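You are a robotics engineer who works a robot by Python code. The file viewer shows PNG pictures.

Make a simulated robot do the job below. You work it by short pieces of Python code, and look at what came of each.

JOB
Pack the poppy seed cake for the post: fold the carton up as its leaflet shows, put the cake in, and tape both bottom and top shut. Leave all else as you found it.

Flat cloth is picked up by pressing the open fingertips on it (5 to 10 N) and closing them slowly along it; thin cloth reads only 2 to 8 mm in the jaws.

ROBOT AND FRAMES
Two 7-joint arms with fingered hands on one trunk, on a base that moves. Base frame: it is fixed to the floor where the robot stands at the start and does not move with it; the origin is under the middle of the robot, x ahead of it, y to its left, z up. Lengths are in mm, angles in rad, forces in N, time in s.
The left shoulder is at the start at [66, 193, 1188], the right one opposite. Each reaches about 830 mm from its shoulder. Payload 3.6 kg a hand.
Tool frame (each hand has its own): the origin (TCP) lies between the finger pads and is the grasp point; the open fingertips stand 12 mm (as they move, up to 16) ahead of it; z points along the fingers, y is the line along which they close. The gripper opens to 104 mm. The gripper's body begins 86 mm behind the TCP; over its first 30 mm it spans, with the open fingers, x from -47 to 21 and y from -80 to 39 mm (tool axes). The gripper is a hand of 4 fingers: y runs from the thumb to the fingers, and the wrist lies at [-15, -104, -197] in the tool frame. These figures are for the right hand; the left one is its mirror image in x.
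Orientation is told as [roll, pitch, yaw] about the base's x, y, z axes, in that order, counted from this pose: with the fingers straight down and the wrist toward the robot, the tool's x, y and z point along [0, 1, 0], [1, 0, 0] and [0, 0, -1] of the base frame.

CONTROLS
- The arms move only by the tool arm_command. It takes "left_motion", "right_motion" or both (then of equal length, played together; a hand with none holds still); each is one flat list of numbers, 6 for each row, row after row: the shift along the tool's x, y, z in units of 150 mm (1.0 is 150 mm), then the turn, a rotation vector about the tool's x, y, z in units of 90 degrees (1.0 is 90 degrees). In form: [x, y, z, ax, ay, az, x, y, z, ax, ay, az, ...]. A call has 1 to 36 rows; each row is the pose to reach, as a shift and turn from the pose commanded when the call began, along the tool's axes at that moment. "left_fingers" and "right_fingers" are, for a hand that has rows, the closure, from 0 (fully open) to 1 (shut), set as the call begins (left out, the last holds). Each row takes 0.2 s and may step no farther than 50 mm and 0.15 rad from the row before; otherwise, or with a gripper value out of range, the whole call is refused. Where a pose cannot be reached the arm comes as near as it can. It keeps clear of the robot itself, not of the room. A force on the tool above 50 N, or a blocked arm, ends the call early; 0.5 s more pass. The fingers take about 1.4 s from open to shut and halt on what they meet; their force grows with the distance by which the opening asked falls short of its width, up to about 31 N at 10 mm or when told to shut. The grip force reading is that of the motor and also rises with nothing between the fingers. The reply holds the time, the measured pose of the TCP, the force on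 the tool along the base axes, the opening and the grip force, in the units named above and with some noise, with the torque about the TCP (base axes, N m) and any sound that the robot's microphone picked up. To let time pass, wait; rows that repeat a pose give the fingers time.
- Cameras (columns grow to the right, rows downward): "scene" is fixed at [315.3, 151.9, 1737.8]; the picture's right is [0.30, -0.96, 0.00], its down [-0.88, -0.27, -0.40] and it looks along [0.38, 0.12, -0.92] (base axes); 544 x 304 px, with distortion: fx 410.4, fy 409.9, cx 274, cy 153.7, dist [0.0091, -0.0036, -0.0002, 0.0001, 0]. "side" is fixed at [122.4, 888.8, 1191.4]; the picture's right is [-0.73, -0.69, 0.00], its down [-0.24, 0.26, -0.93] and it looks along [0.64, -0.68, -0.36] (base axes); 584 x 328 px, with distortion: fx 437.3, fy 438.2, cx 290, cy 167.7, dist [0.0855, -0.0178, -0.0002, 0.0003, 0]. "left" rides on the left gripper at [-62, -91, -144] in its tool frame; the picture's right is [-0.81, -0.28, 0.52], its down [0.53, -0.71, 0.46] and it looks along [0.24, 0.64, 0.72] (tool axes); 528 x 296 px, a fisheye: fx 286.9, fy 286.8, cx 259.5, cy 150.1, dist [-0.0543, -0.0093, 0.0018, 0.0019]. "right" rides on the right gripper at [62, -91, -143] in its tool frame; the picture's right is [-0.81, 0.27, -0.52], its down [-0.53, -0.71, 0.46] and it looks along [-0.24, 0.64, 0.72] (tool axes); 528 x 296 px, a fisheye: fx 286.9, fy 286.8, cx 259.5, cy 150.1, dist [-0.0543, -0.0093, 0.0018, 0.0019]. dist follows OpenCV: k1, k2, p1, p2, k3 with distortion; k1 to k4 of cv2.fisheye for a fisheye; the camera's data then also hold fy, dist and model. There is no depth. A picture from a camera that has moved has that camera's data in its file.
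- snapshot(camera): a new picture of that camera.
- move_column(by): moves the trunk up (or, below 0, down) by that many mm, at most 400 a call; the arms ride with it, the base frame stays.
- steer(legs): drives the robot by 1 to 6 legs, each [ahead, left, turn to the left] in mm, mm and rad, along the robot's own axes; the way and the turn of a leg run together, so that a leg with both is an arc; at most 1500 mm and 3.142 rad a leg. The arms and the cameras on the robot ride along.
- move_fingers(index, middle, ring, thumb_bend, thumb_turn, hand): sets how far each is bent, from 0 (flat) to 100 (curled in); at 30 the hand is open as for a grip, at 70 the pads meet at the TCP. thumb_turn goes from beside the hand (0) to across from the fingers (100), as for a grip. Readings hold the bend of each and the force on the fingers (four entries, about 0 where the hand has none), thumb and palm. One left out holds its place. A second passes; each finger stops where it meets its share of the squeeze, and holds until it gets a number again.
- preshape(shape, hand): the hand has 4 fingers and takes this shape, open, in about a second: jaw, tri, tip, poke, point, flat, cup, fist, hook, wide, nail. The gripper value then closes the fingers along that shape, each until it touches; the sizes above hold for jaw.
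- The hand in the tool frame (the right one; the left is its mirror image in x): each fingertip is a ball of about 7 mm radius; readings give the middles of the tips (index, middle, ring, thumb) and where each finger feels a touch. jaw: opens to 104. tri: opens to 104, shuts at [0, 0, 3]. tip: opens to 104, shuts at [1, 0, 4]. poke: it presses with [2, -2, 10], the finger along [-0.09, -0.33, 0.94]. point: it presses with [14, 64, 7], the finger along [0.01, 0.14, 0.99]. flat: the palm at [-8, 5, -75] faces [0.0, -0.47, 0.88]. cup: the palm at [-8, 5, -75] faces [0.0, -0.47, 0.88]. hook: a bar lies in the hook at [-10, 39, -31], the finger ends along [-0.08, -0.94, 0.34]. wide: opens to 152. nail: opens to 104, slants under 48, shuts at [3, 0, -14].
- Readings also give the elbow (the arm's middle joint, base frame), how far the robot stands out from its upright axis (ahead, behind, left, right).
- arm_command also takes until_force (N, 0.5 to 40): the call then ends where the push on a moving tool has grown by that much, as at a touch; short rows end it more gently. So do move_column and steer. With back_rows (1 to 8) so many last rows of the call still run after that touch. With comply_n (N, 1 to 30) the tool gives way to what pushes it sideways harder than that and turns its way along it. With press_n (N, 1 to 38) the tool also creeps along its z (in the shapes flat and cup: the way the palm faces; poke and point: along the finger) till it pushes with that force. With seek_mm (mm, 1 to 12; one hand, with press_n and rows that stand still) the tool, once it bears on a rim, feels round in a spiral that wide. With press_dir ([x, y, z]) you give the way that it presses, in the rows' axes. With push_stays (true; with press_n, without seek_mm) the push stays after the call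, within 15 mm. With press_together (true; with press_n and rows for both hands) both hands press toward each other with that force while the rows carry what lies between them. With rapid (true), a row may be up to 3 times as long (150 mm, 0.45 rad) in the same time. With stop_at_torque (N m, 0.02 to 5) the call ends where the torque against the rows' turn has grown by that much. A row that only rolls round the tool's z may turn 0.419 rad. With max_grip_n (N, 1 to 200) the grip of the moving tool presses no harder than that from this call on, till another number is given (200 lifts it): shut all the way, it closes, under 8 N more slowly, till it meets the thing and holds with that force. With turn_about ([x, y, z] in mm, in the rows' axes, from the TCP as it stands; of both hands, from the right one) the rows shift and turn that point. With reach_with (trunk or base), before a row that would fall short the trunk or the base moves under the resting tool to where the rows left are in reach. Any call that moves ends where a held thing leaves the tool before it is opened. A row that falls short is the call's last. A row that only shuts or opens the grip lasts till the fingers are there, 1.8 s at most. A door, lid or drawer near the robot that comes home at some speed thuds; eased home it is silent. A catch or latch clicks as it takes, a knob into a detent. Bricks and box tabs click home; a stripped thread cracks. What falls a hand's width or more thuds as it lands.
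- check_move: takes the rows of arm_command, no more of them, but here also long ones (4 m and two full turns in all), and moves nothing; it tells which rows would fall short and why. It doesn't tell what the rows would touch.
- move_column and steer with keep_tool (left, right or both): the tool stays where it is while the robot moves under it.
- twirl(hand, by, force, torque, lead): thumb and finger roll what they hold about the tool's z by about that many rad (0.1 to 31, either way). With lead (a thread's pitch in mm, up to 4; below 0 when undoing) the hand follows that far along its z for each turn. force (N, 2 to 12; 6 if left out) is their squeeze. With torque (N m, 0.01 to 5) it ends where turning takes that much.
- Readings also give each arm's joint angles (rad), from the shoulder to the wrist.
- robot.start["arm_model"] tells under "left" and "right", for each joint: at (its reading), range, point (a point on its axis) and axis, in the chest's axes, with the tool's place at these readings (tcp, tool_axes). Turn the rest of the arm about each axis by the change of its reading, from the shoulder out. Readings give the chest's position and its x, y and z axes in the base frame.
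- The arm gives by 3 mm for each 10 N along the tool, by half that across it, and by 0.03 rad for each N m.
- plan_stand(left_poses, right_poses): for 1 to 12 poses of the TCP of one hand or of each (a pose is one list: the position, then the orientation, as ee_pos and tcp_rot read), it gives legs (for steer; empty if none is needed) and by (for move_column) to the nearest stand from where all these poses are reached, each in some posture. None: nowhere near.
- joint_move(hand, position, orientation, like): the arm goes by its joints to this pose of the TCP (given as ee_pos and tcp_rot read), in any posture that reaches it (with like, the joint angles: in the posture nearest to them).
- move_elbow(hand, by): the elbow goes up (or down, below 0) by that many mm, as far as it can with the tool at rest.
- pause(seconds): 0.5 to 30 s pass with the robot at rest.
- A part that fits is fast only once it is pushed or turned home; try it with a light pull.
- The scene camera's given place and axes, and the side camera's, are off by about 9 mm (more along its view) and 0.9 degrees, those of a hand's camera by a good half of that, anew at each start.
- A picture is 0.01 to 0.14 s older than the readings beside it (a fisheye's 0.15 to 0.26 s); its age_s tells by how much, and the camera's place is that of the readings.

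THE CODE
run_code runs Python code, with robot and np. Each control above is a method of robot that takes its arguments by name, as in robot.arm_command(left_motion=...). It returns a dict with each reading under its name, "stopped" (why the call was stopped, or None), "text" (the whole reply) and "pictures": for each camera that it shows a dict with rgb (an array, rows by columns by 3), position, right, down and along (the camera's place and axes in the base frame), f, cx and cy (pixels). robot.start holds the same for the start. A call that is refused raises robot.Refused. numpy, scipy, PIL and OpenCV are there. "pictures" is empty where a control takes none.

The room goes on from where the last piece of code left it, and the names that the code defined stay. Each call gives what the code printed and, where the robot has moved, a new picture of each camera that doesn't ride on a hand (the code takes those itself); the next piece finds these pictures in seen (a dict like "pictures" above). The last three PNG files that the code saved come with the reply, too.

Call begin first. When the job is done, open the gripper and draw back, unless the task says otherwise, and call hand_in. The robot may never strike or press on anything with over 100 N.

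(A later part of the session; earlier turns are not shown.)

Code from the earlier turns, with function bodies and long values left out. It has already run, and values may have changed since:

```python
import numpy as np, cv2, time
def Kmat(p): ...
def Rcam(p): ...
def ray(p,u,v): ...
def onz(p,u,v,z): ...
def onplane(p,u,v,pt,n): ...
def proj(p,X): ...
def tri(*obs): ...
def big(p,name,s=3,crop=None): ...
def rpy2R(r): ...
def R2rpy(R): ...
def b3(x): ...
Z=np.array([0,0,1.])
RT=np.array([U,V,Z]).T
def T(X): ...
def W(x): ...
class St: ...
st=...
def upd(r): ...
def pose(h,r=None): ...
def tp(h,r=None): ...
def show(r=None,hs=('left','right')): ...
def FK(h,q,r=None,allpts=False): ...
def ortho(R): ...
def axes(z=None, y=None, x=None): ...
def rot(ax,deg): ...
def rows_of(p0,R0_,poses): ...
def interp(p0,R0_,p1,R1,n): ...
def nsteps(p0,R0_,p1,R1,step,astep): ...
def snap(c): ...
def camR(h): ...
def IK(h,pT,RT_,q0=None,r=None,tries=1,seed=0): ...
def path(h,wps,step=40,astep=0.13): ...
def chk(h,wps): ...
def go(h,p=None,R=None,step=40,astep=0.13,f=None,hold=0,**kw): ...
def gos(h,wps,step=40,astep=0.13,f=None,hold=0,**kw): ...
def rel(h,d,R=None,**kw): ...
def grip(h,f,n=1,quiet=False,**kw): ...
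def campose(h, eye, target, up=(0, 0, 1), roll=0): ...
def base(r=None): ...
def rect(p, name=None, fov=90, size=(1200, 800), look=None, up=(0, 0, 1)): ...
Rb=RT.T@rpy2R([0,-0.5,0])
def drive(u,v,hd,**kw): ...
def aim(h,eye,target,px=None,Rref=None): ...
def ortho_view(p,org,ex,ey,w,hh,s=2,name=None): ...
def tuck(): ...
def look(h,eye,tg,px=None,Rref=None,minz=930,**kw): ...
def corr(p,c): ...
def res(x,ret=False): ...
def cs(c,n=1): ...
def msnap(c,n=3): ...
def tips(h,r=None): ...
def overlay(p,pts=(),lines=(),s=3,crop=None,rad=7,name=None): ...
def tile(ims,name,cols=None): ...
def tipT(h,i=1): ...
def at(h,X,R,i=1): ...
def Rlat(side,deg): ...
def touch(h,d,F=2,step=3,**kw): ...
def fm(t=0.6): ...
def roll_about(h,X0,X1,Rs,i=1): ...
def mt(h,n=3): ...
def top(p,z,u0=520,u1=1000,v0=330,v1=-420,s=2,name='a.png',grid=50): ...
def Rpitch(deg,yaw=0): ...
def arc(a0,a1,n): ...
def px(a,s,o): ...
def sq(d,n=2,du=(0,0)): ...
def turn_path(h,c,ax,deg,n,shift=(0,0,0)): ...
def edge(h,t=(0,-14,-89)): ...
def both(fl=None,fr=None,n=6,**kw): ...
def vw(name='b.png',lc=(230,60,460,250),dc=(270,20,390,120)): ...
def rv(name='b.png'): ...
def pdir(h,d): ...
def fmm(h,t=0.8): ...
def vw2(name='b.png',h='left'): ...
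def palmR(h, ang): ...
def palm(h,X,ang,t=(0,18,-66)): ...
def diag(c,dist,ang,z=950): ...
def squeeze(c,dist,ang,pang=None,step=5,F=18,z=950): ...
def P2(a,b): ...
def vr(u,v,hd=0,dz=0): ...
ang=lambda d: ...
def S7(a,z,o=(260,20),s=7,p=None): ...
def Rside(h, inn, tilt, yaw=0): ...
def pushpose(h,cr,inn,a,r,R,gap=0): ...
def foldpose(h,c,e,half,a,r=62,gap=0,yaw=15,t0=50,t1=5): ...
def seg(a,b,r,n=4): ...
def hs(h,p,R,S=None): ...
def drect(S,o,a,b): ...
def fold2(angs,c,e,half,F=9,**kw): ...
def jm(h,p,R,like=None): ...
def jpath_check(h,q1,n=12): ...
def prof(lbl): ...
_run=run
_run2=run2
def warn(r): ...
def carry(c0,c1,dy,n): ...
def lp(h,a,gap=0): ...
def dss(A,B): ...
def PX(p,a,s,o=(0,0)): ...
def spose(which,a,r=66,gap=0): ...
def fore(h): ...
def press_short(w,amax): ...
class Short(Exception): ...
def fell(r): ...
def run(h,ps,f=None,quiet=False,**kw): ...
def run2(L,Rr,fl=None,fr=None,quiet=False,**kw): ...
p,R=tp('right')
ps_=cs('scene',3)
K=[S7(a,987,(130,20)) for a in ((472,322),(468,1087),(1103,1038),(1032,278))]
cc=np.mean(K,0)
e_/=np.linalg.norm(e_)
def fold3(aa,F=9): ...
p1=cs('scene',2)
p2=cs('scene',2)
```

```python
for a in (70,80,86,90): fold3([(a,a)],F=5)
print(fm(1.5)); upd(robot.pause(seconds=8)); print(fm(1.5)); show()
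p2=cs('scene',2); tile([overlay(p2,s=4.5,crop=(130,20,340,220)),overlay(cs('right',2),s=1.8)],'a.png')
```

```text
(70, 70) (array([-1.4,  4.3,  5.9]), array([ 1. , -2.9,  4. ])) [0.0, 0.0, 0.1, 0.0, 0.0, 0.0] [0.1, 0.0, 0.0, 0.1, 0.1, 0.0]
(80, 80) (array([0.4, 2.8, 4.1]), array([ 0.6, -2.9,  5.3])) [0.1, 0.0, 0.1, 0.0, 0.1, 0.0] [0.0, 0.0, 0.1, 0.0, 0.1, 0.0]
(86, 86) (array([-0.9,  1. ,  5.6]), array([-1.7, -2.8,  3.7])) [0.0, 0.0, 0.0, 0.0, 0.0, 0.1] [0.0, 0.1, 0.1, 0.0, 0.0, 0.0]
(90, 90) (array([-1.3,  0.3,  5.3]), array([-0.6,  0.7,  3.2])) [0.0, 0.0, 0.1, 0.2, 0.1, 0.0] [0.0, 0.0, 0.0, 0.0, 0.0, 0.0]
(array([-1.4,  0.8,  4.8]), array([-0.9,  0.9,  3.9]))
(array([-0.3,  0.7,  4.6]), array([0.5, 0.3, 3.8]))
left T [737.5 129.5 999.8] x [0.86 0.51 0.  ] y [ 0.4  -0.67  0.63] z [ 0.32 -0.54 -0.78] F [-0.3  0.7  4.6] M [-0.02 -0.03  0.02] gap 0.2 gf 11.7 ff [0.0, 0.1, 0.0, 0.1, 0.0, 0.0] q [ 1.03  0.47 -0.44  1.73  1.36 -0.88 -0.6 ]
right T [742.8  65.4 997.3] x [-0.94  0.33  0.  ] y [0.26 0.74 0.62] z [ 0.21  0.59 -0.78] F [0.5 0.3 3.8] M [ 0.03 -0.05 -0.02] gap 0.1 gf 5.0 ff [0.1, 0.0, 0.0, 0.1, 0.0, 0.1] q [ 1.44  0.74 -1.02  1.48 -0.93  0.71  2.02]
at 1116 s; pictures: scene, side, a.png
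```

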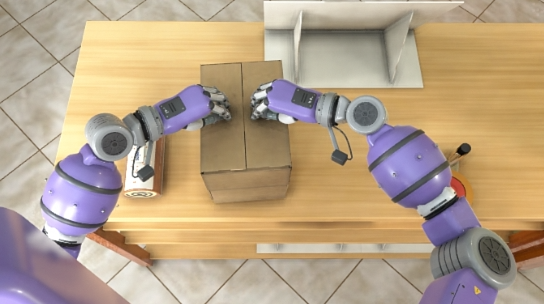

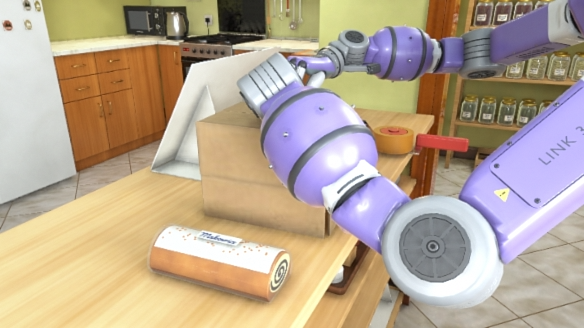

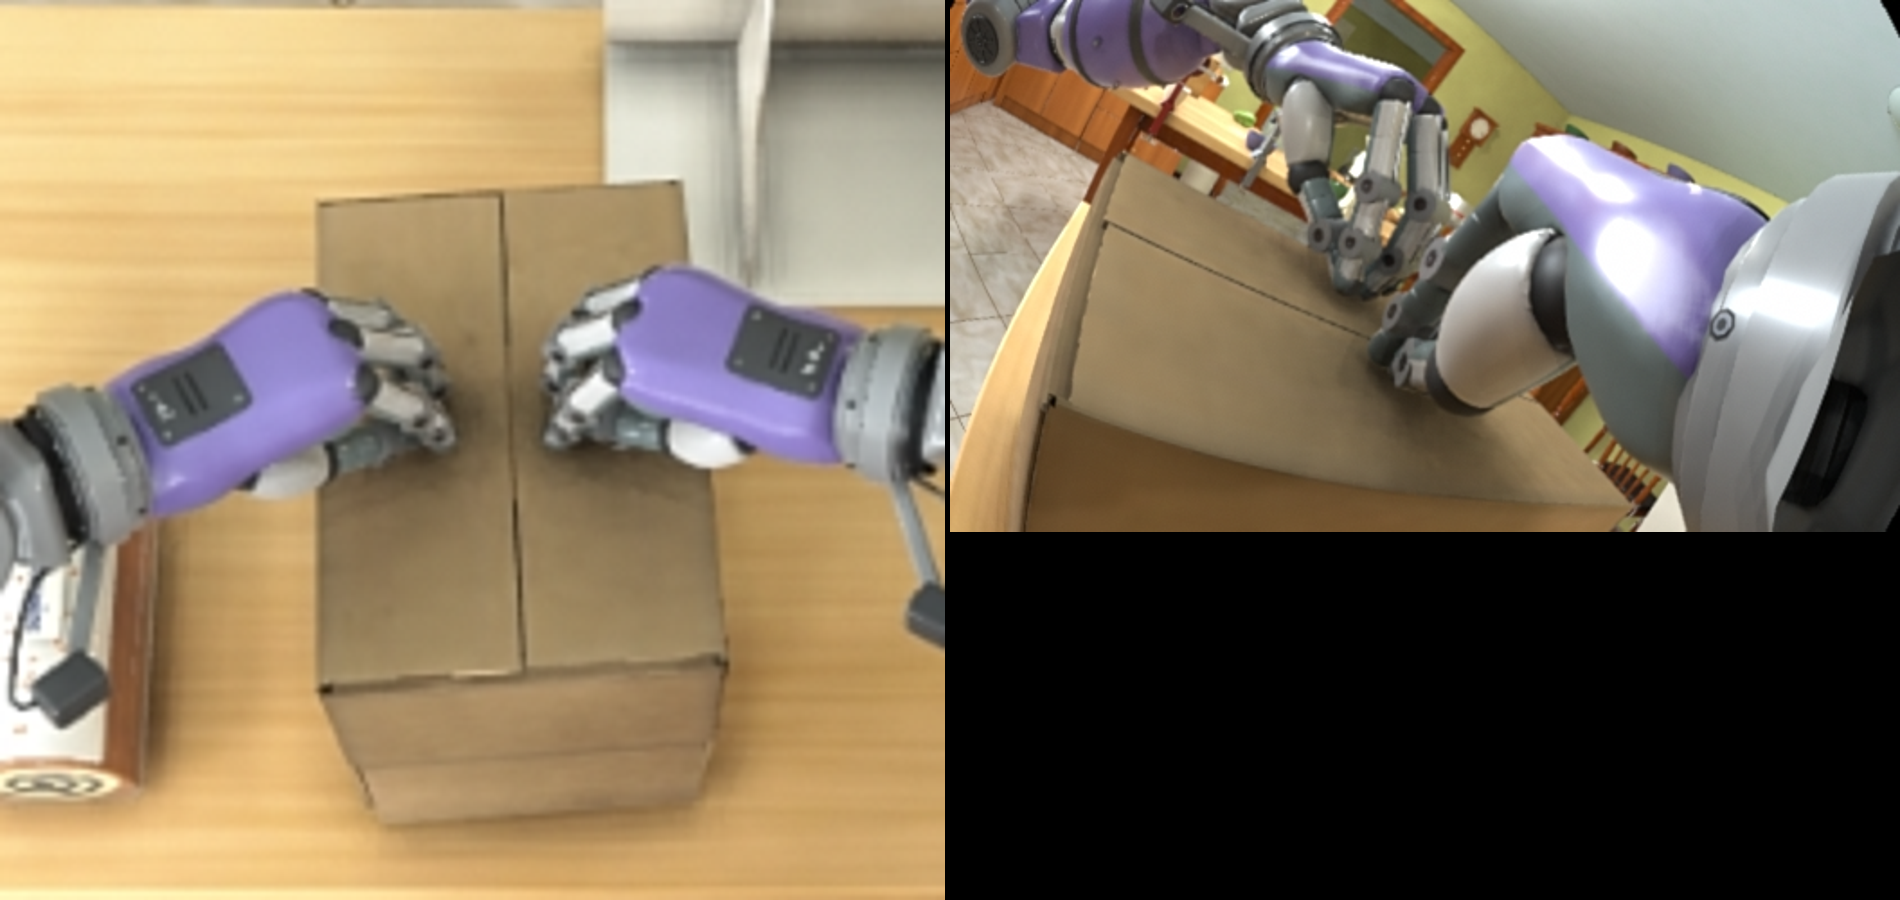

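```python
for k in range(3):
    pl,Rl=tp('left');pr,Rr_=tp('right')
    run2([(pl-[0,0,2],Rl)]*2,[(pr-[0,0,2],Rr_)]*2,quiet=True); f=fm(1.0); print(f,tips('left')[:,2].min()-7,tips('right')[:,2].min()-7)
    if f[0][2]+f[1][2]>14: break
ps_=cs('scene',3); overlay(ps_,s=7,crop=(130,20,340,220),name='b.png')
run2(path('left',[lp('left',a) for a in (80,70,60)]+[lp('left',55,30)],step=10),path('right',[lp('right',a) for a in (80,70,60)]+[lp('right',55,30)],step=10),quiet=True)
p2=cs('scene',2); tile([overlay(p2,s=4.5,crop=(130,20,340,220)),overlay(cs('right',2),s=1.8)],'a.png')
```

```text
(array([-1.6,  0.8,  6.5]), array([-1.3, -0.7,  6.2])) 990.4403122583055 987.9557545276473
(array([-0.9,  1.4,  8.5]), array([ 1.4, -1.7,  6.8])) 990.6814321376071 988.015364729841
at 1121 s; pictures: scene, side, b.png, a.png
```

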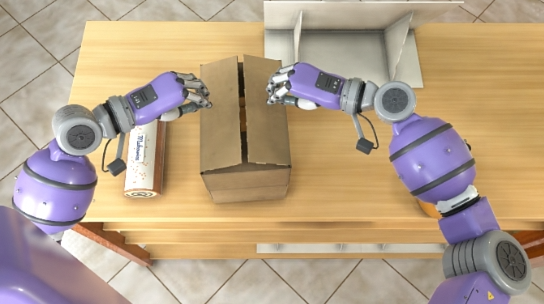

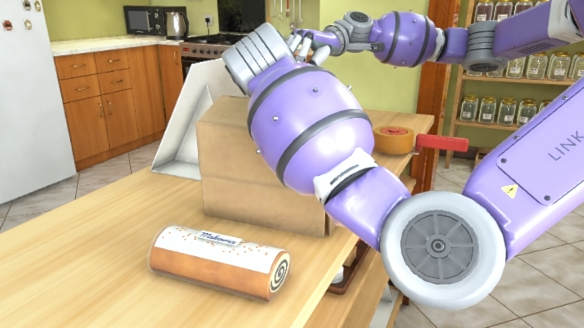

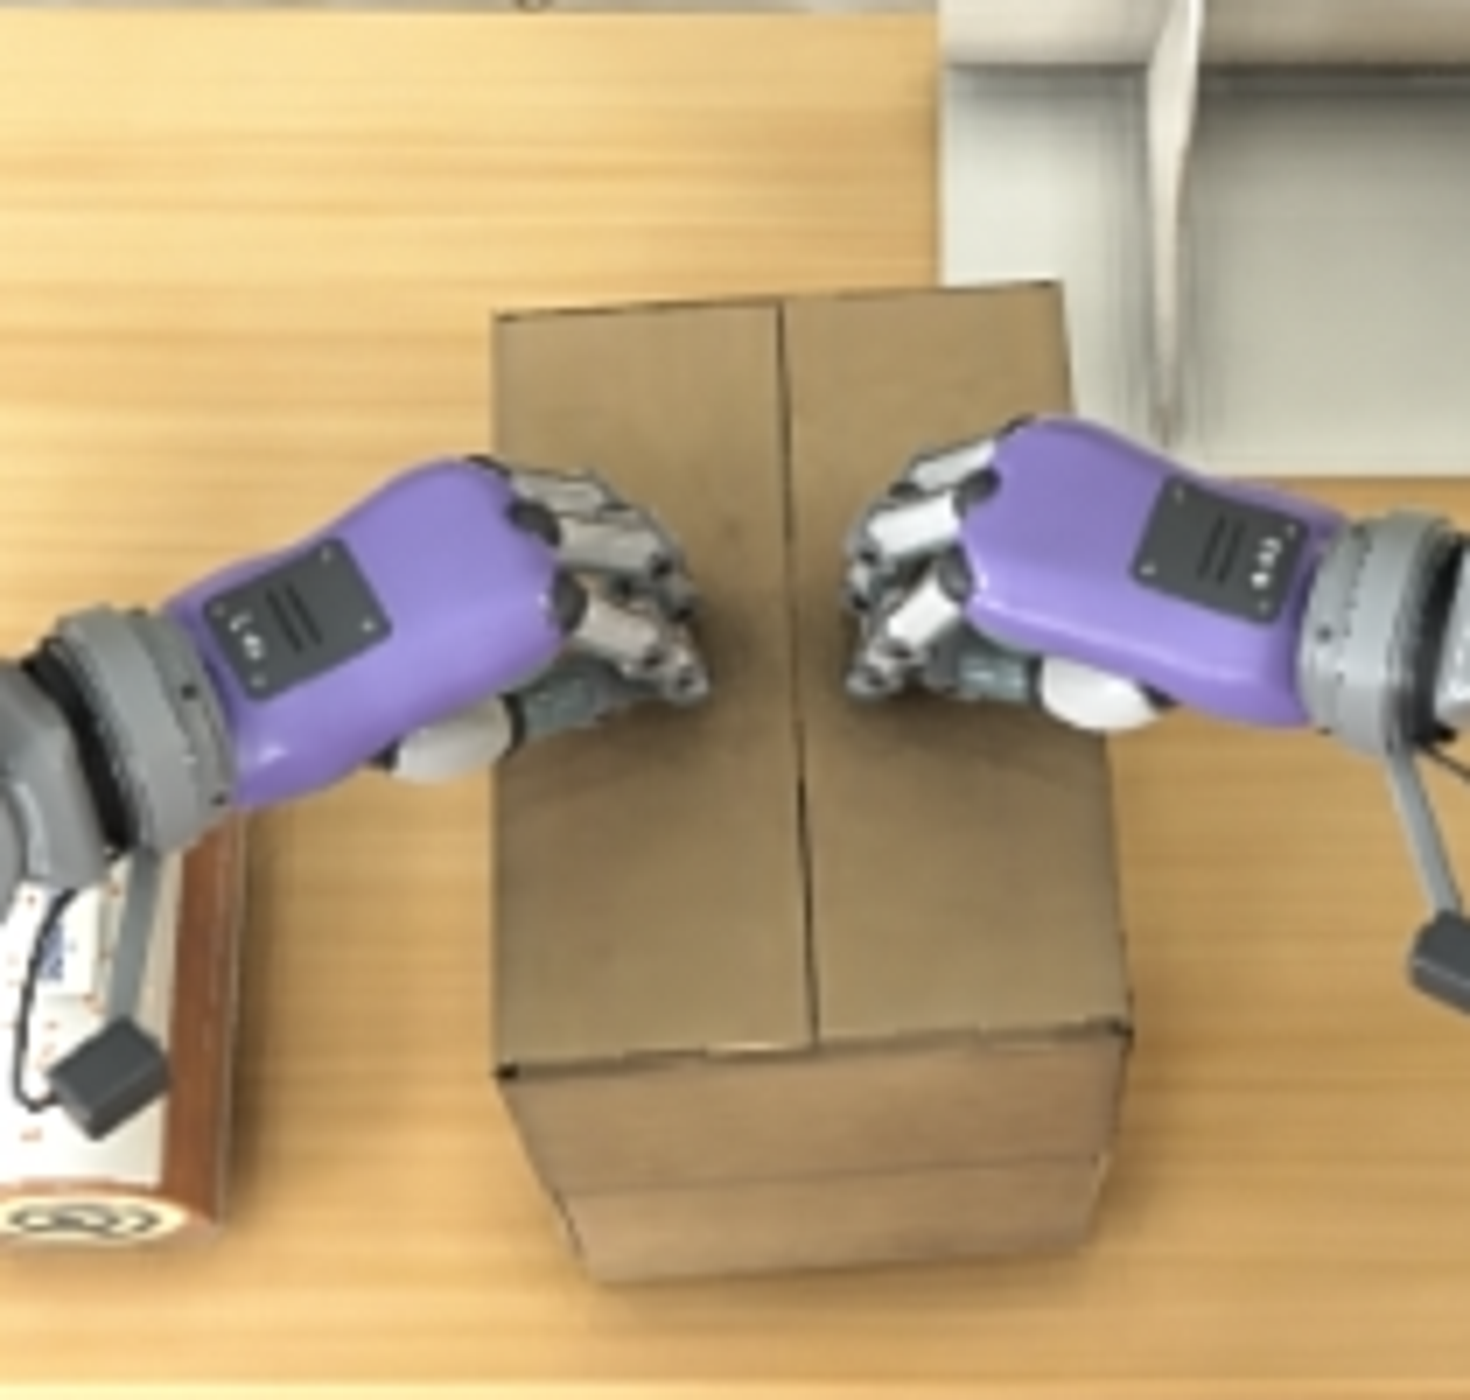

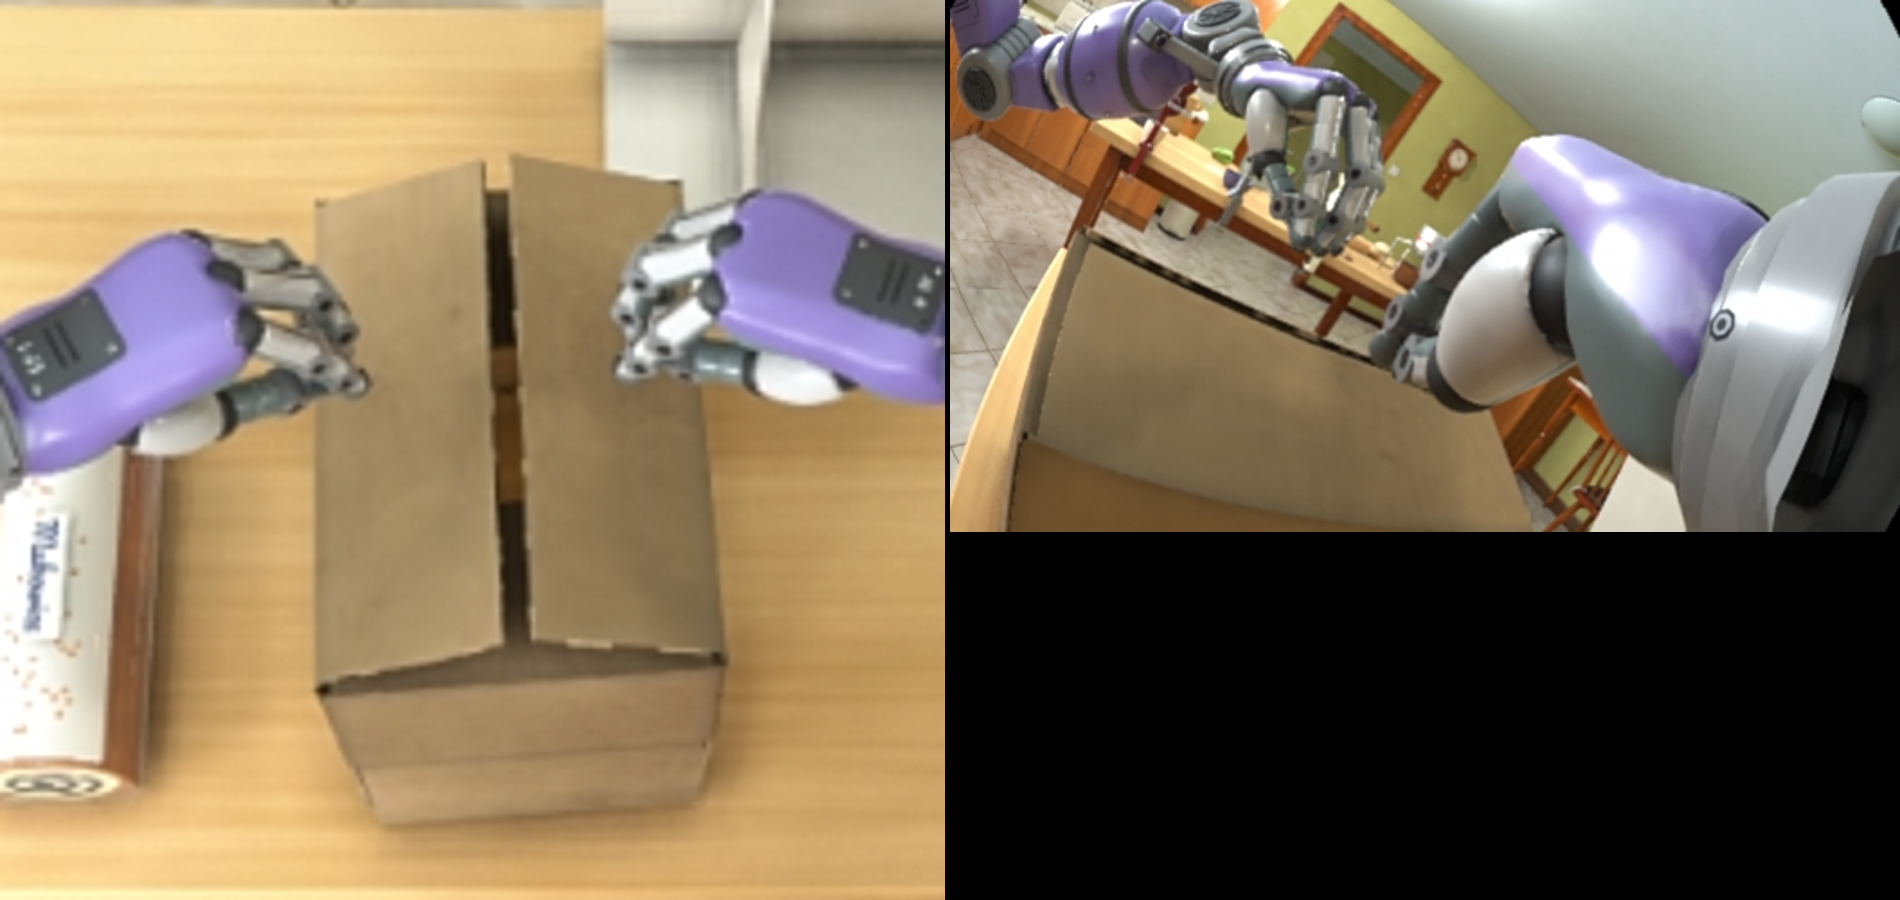

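```python
SE=[S7(a,989.5,(130,20)) for a in ((780,299),(817,1050))]; print(SE,ang(SE[0]-SE[1]))
run2(path('left',[((700,330,1130),Rpitch(45,-45),10)]),path('right',[((700,-200,1100),Rside('right',[0,1,0],20,10),10)]),quiet=True)
show(); print(fore('left')[[0,-1]].round(),fore('right')[[0,-1]].round())
def mf(h,**k):
    r=upd(robot.move_fingers(hand=h,**k)); print(k,r[h+'_bend'],r[h+'_fingertips'],r[h+'_finger forces'],r.get(h+'_touch',''),r['stopped']); return r
upd(robot.preshape(shape='hook',hand='right')); grip('right',0,n=6,quiet=True,max_grip_n=200); print(st.r['right_bend'],st.r['right_fingertips'])
mf('right',thumb_turn=100,thumb_bend=30); upd(robot.pause(seconds=1)); print(st.r['right_bend'],st.r['right_fingertips'])
for b in (65,72,78,85,92): mf('right',index=b,middle=b,ring=b)
```

```text
[array([871.022, 102.338, 989.5  ]), array([625.014,  83.025, 989.5  ])] 4.488756017875527
left T [ 700.5  329.4 1129.6] x [0.71 0.71 0.  ] y [ 0.49 -0.5   0.71] z [ 0.5 -0.5 -0.7] F [-0.5 -0.3  0.6] M [-0.01  0.   -0.03] gap 0.2 gf 12.3 ff [0.0, 0.0, 0.1, 0.0, 0.1, 0.0] q [ 0.85  0.86  0.08  1.96  1.63 -0.93 -0.45]
right T [ 698.6 -199.1 1101.7] x [-0.98  0.17 -0.  ] y [0.16 0.93 0.34] z [ 0.06  0.34 -0.94] F [ 0.3  0.5 -0.1] M [-0.01  0.01 -0.03] gap 0.1 gf 12.0 ff [0.1, 0.1, 0.0, 0.0, 0.0, 0.1] q [ 1.79  1.01 -0.96  1.09 -0.91  1.6   1.92]
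[[ 560.  491. 1194.   52.]
 [ 334.  541. 1021.   60.]] [[ 684. -364. 1251.   52.]
 [ 406. -336. 1173.   60.]]
[59.0, 52.0, 58.0, 77.0, 14.0] [[8.0, 33.8, -15.6], [-9.9, 37.2, -10.6], [-27.7, 31.4, -16.0], [49.1, 48.5, -42.1]]
{'thumb_turn': 100, 'thumb_bend': 30} [59.0, 52.0, 58.0, 33.0, 39.0] [[8.0, 33.8, -15.6], [-9.9, 37.2, -10.6], [-27.7, 31.4, -16.0], [75.9, -44.3, -22.3]] [0.0, 0.0, 0.1, 0.0, 0.0, 0.0]  None
[59.0, 52.0, 58.0, 31.0, 82.0] [[8.0, 33.8, -15.6], [-9.9, 37.2, -10.6], [-27.7, 31.4, -16.0], [23.7, -61.0, 0.4]]
{'index': 65, 'middle': 65, 'ring': 65} [73.0, 68.0, 70.0, 34.0, 97.0] [[6.5, 7.5, -6.4], [-10.7, 11.7, 0.7], [-27.1, 10.2, -3.9], [-0.2, -59.4, 2.1]] [0.0, 0.1, 0.0, 0.0, 0.0, 0.0]  None
{'index': 72, 'middle': 72, 'ring': 72} [72.0, 72.0, 72.0, 34.0, 98.0] [[5.7, 2.1, 0.9], [-11.2, 2.6, 0.6], [-27.4, 3.3, -2.5], [0.8, -59.2, 1.5]] [0.0, 0.0, 0.1, 0.0, 0.1, 0.1]  None
{'index': 78, 'middle': 78, 'ring': 78} [78.0, 78.0, 78.0, 34.0, 98.0] [[5.2, -9.2, -9.0], [-10.0, -6.8, -12.2], [-25.2, -8.6, -15.7], [0.8, -59.2, 1.5]] [0.0, 0.0, 0.0, 0.0, 0.0, 0.0]  None
{'index': 85, 'middle': 85, 'ring': 85} [84.0, 85.0, 85.0, 33.0, 99.0] [[3.3, -16.1, -24.6], [-9.7, -13.0, -26.5], [-23.8, -16.1, -31.3], [-0.3, -58.7, 1.7]] [0.0, 0.0, 0.0, 0.0, 0.1, 0.0]  None
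{'index': 92, 'middle': 92, 'ring': 92} [91.0, 92.0, 92.0, 33.0, 99.0] [[4.3, -14.9, -42.4], [-9.9, -13.2, -43.1], [-23.9, -16.7, -48.0], [-0.3, -58.7, 1.7]] [0.1, 0.0, 0.1, 0.1, 0.0, 0.0]  None
at 1135 s; pictures: scene, side
```

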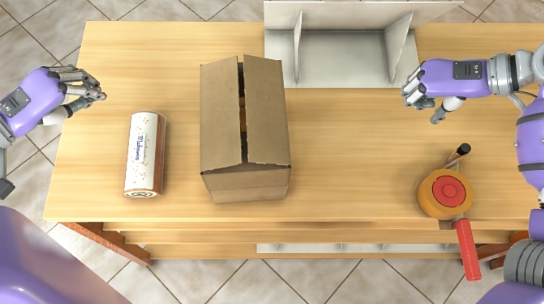

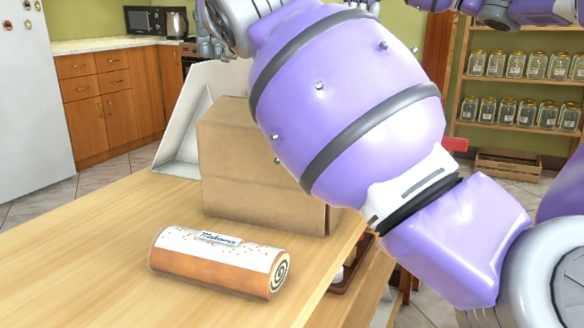

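```python
GT=dict(p=np.array([-216,-17.5,-55.]),R=np.eye(3))   # gun frame (roller centre; gx tail, gy up, gz plate) in the tool frame
def Rgun(phi,yaw):
    f=np.radians(phi); return rot(Z,yaw)@np.array([[-np.cos(f),0,np.sin(f)],[np.sin(f),0,np.cos(f)],[0,1,0.]]).T
def gpose(X,phi,yaw):
    R=Rgun(phi,yaw)@GT['R'].T; return (np.array(X,float)-R@GT['p'],R)
SW=[((897,104,935),92),((883,103,990),92),((871,102,1001),85),((750,93,1001),65),((625,83,1001),42),((613,82,940),40),((608,82,935),70)]
def wrist(h,p,R): return p+R@np.array([-15 if h=='right' else 15,-104,-197])
WR=np.array([wrist('right',*gpose(X,f,4.5)) for X,f in SW]); print(WR.round())
print(T(st.r['chest position']),base(),[T(x) for x in FK('right',st.r['right_joint angles'],None,True)[2][:2]])
for u,v in ((160,110),(140,110),(120,110),(160,60),(160,170),(180,220)):
    r=vr(u,v,0,0); sh=T(FK('right',st.r['right_joint angles'],r,True)[2][1]); print(u,v,np.linalg.norm(WR-sh,axis=1).round())
r=vr(150,130,0,0)
for q0 in ([0.9,0.6,-0.4,0.9,2.2,0.5,0.3],[1.2,0.5,-0.5,0.9,1.5,-1.0,0.],[1.2,0.5,-0.5,0.9,-1.2,1.0,2.5]):
    q=q0; print()
    for X,f in SW:
        e,q=IK('right',*gpose(X,f,4.5),q0=q,r=r)[0]; print(e,q.round(2),T(FK('right',q,r,True)[2][3]).round(0))
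```

```text
[[ 829.  -44. 1139.]
 [ 815.  -45. 1194.]
 [ 779.  -48. 1194.]
 [ 598.  -61. 1147.]
 [ 430.  -75. 1071.]
 [ 415.  -76. 1003.]
 [ 470.  -71. 1094.]]
[ 205.794  110.153 1206.   ] (array([158.109, 110.967]), -0.0037000000000000366) [array([ 223.289,  -14.527, 1197.354]), array([ 222.995,  -82.527, 1197.354])]
160 110 [607. 591. 554. 377. 240. 272. 265.]
140 110 [627. 611. 574. 397. 257. 286. 284.]
120 110 [647. 631. 594. 416. 275. 301. 302.]
160 60 [613. 596. 560. 383. 247. 278. 272.]
160 170 [607. 590. 554. 378. 245. 277. 269.]
180 220 [591. 574. 538. 367. 245. 278. 265.]

9.3 [ 1.85  0.02 -0.64  0.19  2.18 -0.88  0.03] [ 527.  -52. 1168.]
0.0 [ 1.86  0.1  -0.71  0.41  2.13 -0.85  0.26] [ 528.  -76. 1171.]
0.0 [ 1.69  0.28 -0.75  0.93  2.07 -0.67  0.4 ] [ 511. -132. 1119.]
0.0 [ 1.25  0.72 -0.73  1.95  1.89 -0.22  0.49] [ 409. -254. 1041.]
0.0 [ 0.4   0.64 -0.27  2.49  2.16 -0.36 -0.41] [ 232. -242.  941.]
0.0 [ 0.17  0.46 -0.19  2.38  2.27 -0.65 -0.74] [ 165. -196.  918.]
0.0 [ 0.53  0.28 -0.11  2.4   1.33 -0.81  0.71] [ 268. -147.  900.]

9.3 [ 1.84  0.01 -0.56  0.19  2.1  -0.88  0.04] [ 527.  -52. 1168.]
0.0 [ 1.85  0.09 -0.63  0.41  2.04 -0.86  0.27] [ 528.  -73. 1169.]
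0.0 [ 1.67  0.26 -0.67  0.93  1.98 -0.7   0.43] [ 511. -125. 1114.]
0.0 [ 1.15  0.62 -0.57  1.95  1.7  -0.35  0.6 ] [ 405. -231. 1012.]
0.0 [ 0.39  0.61 -0.25  2.49  2.12 -0.39 -0.37] [ 230. -236.  936.]
0.0 [ 0.16  0.43 -0.17  2.38  2.23 -0.67 -0.71] [ 163. -189.  915.]
0.0 [ 0.52  0.25 -0.09  2.4   1.33 -0.84  0.7 ] [ 267. -138.  897.]

9.1 [ 1.98  0.04 -2.27  0.2   0.79  0.86  2.98] [ 527.  -52. 1168.]
0.0 [ 2.15  0.12 -2.31  0.42  0.83  0.82  2.98] [ 528.  -79. 1218.]
0.0 [ 2.24  0.36 -2.11  0.93  0.9   0.61  2.58] [ 513. -150. 1248.]
0.0 [ 2.26  0.86 -2.05  1.95  1.6   0.59  1.23] [ 435. -283. 1239.]
0.0 [ 2.02  1.13 -2.17  2.49  1.39  0.85  0.52] [ 370. -336. 1182.]
0.0 [ 1.85  1.06 -2.26  2.38  1.2   1.    0.46] [ 383. -324. 1150.]
0.0 [ 2.13  1.08 -2.13  2.4   1.8   0.64  0.77] [ 385. -327. 1201.]
at 1135 s; pictures: none, as the robot has not moved
```

```python
upd(robot.preshape(shape='jaw',hand='right')); grip('right',0,n=6,quiet=True)
qa=[1.3,0.7,-0.7,1.7,-0.91,0.12,1.92]; P,R=FK('right',qa); pa_,Ra=T(P),RT.T@ortho(R); print(pa_.round(),Ra[:,2].round(2),jpath_check('right',qa))
```

```text
[ 807.   39. 1177.] [ 0.71  0.63 -0.31] (array([ 698., -199., 1097.]), array([ 808.,   39., 1177.]))
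at 1137 s; pictures: scene, side
```

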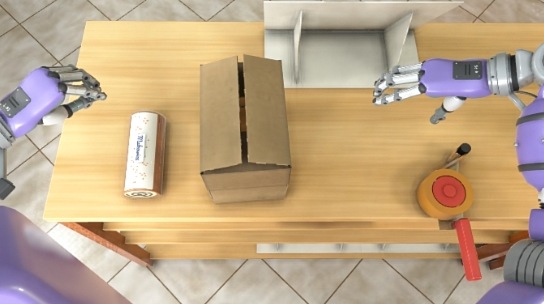

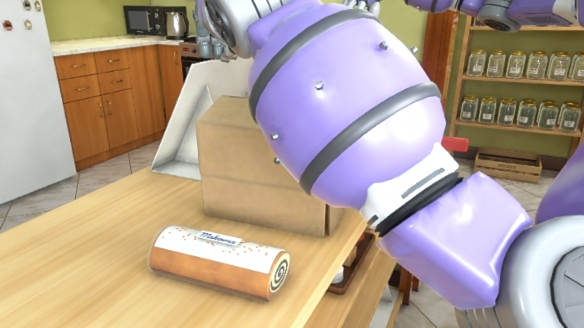

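```python
jm('right',pa_,Ra,qa)
qb=[1.3,0.7,-0.7,1.7,1.6,-0.3,-0.6]; P,R=FK('right',qb); pb_,Rb=T(P),RT.T@ortho(R); print(jpath_check('right',qb))
jm('right',pb_,Rb,qb)
gos('right',[((700,-90,1100),Rpitch(20,70)),((570,-100,1000),Rpitch(0,90))])
print(fore('right')[[0,-1]].round(),st.r['stands out'])
```

```text
Traceback (most recent call last):
  File "code148", line 2, in <module>
    jm('right',pa_,Ra,qa)
    ~~^^^^^^^^^^^^^^^^^^^
  File "code115", line 8, in jm
    r=upd(robot.joint_move(**a)); show(r,(h,)); return r
          ~~~~~~~~~~~~~~~~^^^^^
Refused: it found no way there; nothing moved
at 1140 s; pictures: scene, side
```

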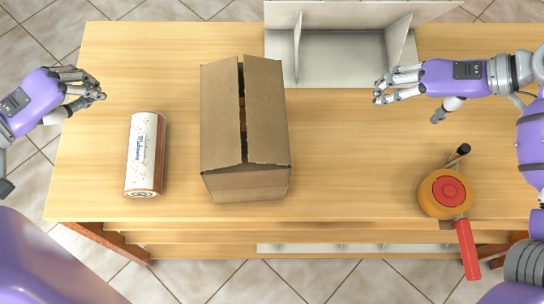

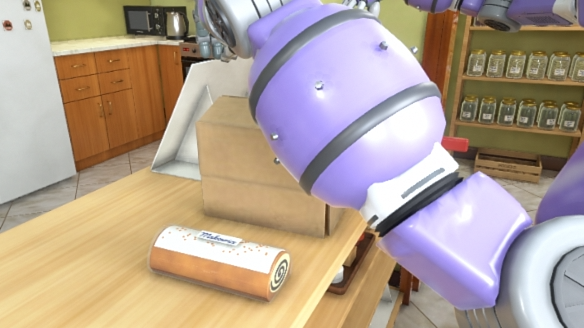

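```python
pa2=pa_+[-40,-90,0]; print(chk('right',[(pa2,Ra)])); go('right',pa2,Ra)
q=np.array(st.r['right_joint angles'])
qf=q.copy(); qf[4]+=np.pi; qf[5]*=-1; qf[6]-=np.pi
e,qf=IK('right',pa2,Ra,q0=qf)[0]; print(e,qf,jpath_check('right',qf))
try: jm('right',pa2,Ra,qf)
except robot.Refused as ex: print(ex)
```

```text
['every row is in reach']
right T [ 767.3  -50.8 1177.5] x [-0.68  0.73 -0.08] y [0.18 0.27 0.95] z [ 0.71  0.63 -0.31] F [ 0.  -0.3  0.5] M [-0.02  0.03  0.01] gap 97.9 gf 0.0 ff [0.0, 0.0, 0.0, 0.0, 0.0, 0.0] q [ 1.1   0.93 -0.5   1.8  -0.48  0.26  1.6 ]
0.0 [ 1.108  0.925 -0.499  1.796  2.664 -0.254 -1.539] (array([ 766.,  -94., 1161.]), array([ 802.,  -51., 1201.]))
right T [ 768.   -49.9 1178.3] x [-0.68  0.73 -0.08] y [0.18 0.27 0.95] z [ 0.72  0.63 -0.31] F [-0.8  0.5 -0.2] M [ 0.03  0.   -0.02] gap 97.9 gf 0.0 ff [0.0, 0.0, 0.0, 0.1, 0.0, 0.1] q [ 1.08  0.89 -0.44  1.8   2.5  -0.28 -1.41]
at 1149 s; pictures: scene, side
```

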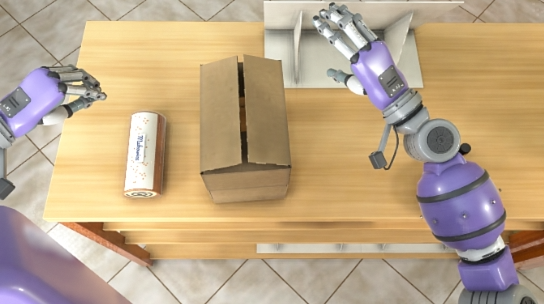

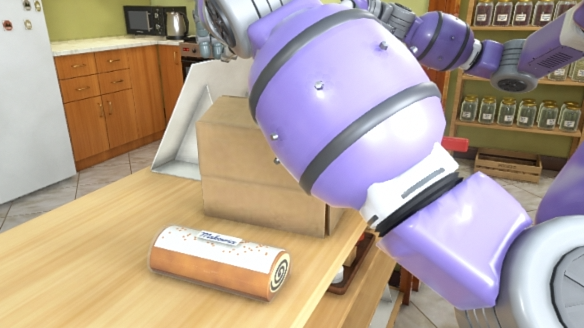

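```python
gos('right',[((700,-90,1080),Rpitch(20,70)),((620,-110,1000),Rpitch(0,90))])
drive(70,-170,0); show(); print(fore('right')[[0,-1]].round(),fore('left')[[0,-1]].round(),st.r['stands out'])
go('right',(521,-401,900),Rpitch(0,90),step=20)
pr1=cs('right',3); pd_=cs('side',3); ps_=cs('scene',3)
overlay(pr1,s=3.5,name='a.png'); overlay(pd_,s=10,crop=(360,100,490,180),name='b.png')
```

```text
right T [ 617.2 -111.3  998.7] x [-1. -0. -0.] y [-0.  1. -0.] z [ 0. -0. -1.] F [-0.5  0.6  0. ] M [-0.02  0.02 -0.01] gap 97.9 gf 0.2 ff [0.0, 0.1, 0.0, 0.1, 0.0, 0.0] q [ 1.66  1.1  -1.11  1.74  1.97 -1.37 -0.99]
base (array([  71.392, -169.325]), 0.00029999999999996696) None
left T [ 611.2   48.7 1129.4] x [0.71 0.71 0.  ] y [ 0.5  -0.5   0.71] z [ 0.51 -0.5  -0.7 ] F [ 0.1 -0.1 -0.5] M [0.01 0.01 0.01] gap 0.2 gf 12.0 ff [0.1, 0.0, 0.1, 0.1, 0.1, 0.1] q [ 0.84  0.86  0.08  1.96  1.63 -0.93 -0.46]
right T [ 532.  -391.6 1001.1] x [-1.   -0.01 -0.  ] y [-0.01  1.   -0.  ] z [ 0.  0. -1.] F [ 0.4 -0.2  0. ] M [ 0.01 -0.03  0.01] gap 97.9 gf 0.0 ff [0.1, 0.0, 0.1, 0.0, 0.0, 0.1] q [ 1.66  1.1  -1.11  1.74  1.97 -1.37 -1.  ]
[[ 547. -496. 1198.   52.]
 [ 295. -629. 1156.   60.]] [[ 470.  210. 1194.   52.]
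 [ 243.  259. 1022.   60.]] [574.0, 260.0, 506.0, 532.0]
right T [ 520.9 -399.8  898.3] x [-1.  0.  0.] y [ 0.  1. -0.] z [-0. -0. -1.] F [ 0.3 -0.6  0.2] M [ 0.    0.01 -0.05] gap 97.9 gf 0.0 ff [0.0, 0.0, 0.0, 0.1, 0.0, 0.0] q [ 1.44  1.12 -1.15  1.72  1.9  -1.19 -1.14]
at 1163 s; pictures: scene, side, a.png, b.png
```

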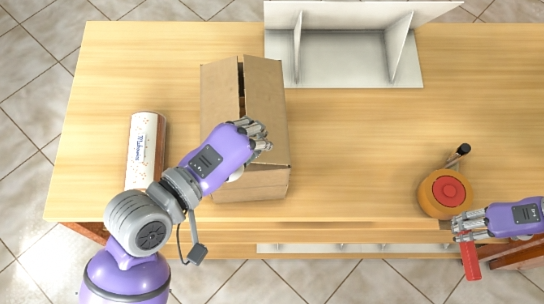

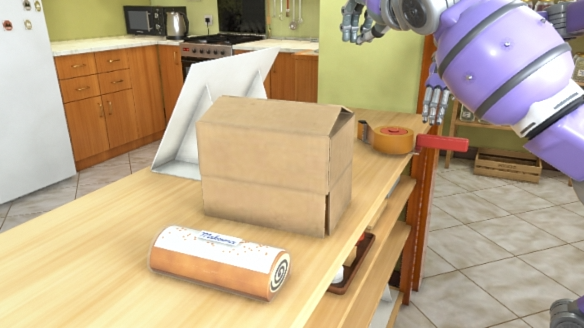

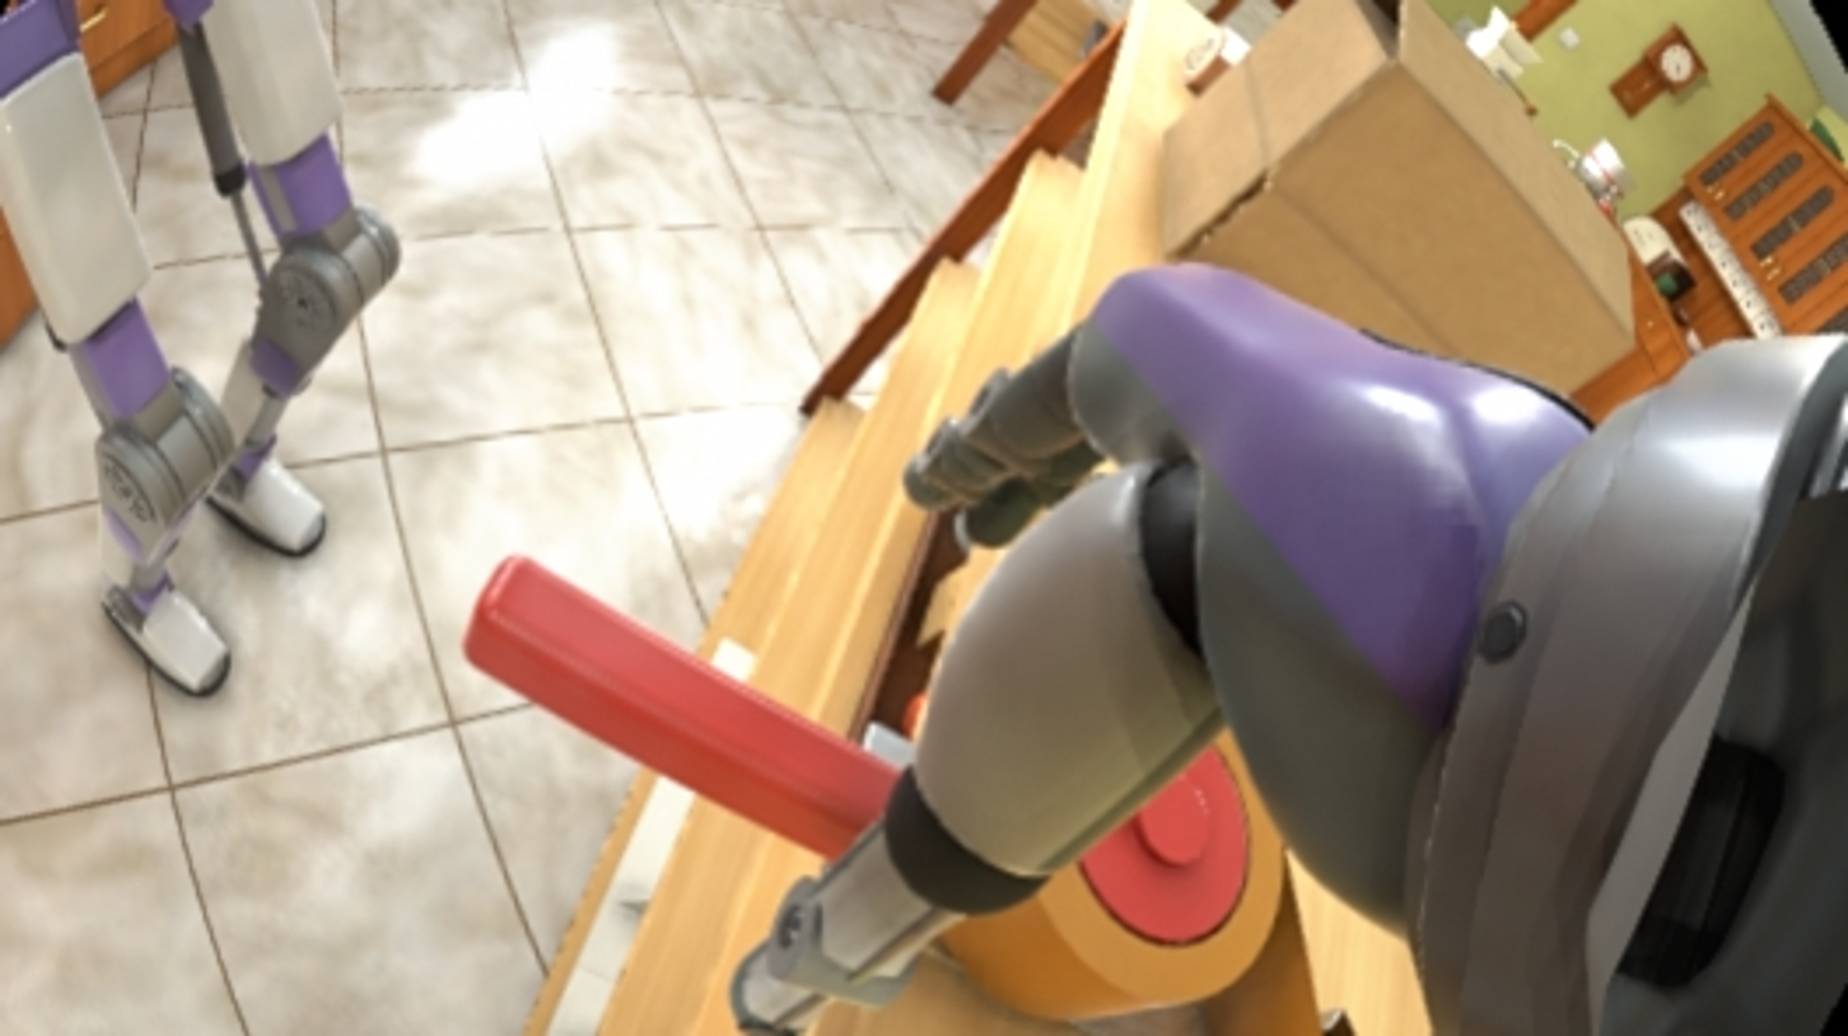

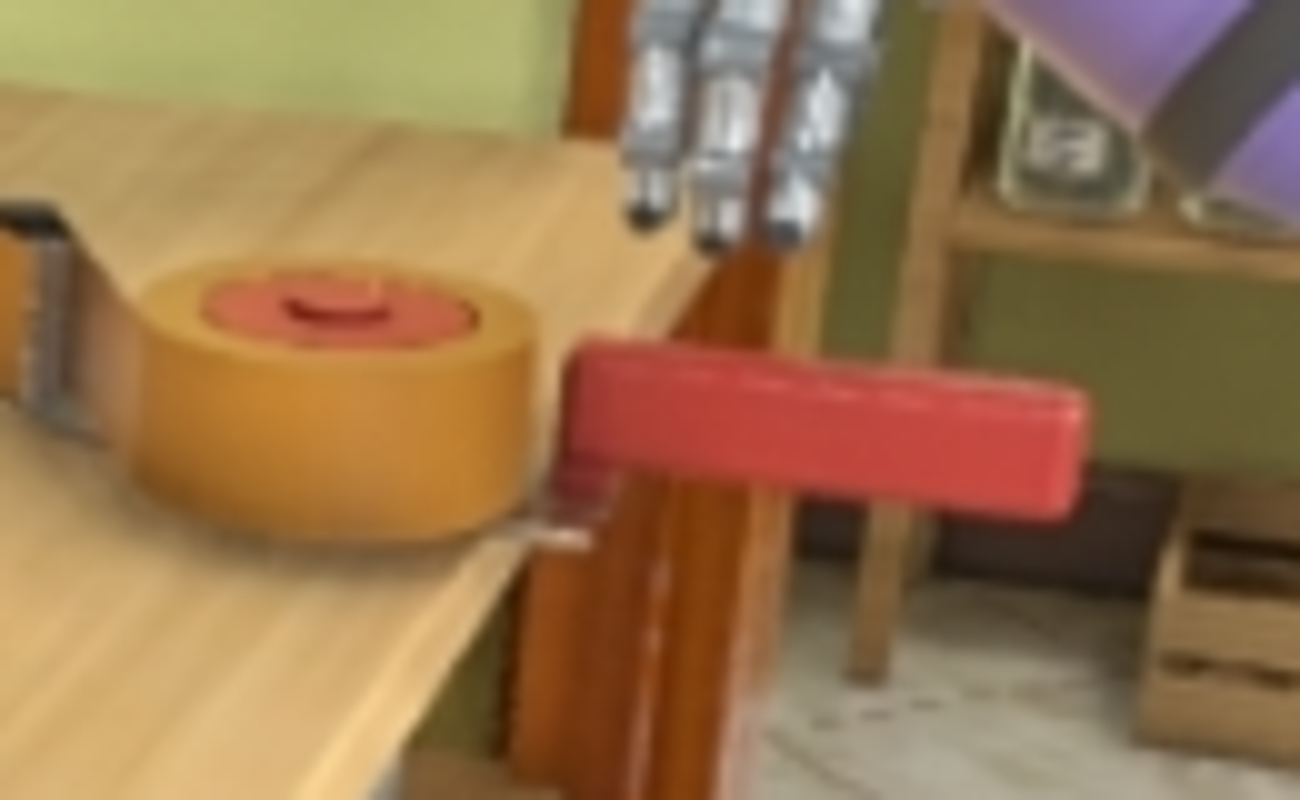

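```python
def circ(c,r,z,n=24): 
    P=[np.array([c[0]+r*np.cos(t),c[1]+r*np.sin(t),z]) for t in np.linspace(0,2*np.pi,n+1)]; return list(zip(P[:-1],P[1:]))
def boxl(lo,hi):
    import itertools; L=[]
    for a in itertools.product((0,1),repeat=3):
        for k in range(3):
            if a[k]==0:
                b=list(a); b[k]=1; L.append((np.where(a,hi,lo).astype(float),np.where(b,hi,lo).astype(float)))
    return L
HL,HH=[160,19,-16],[285,39,16]
def gunlines(): return circ((0,0),11.5,-26,10)+circ((0,0),11.5,26,10)+circ((104,55),52,-26)+circ((104,55),52,26)+boxl(HL,HH)+[(np.array([12.5,24,-26]),np.array([12.5,24,26])),(np.array([0,-11.5,-26]),np.array([0,-11.5,26])),(np.array([12,-2.5,30]),np.array([177,12.5,30]))]
def govl(p,G,**kw): return overlay(p,lines=[(G[0]+G[1]@a,G[0]+G[1]@b) for a,b in gunlines()],**kw)
GP=(np.array([737,-418.5,833.]),np.array([[-1,0,0],[0,1,0],[0,0,-1.]]).T)
tile([govl(pr1,GP,s=3,crop=(100,120,400,296)),govl(pd_,GP,s=7,crop=(350,105,480,180)),govl(ps_,GP,s=4,crop=(400,135,544,290))],'a.png',2)
```

```text
at 1163 s; pictures: a.png
```

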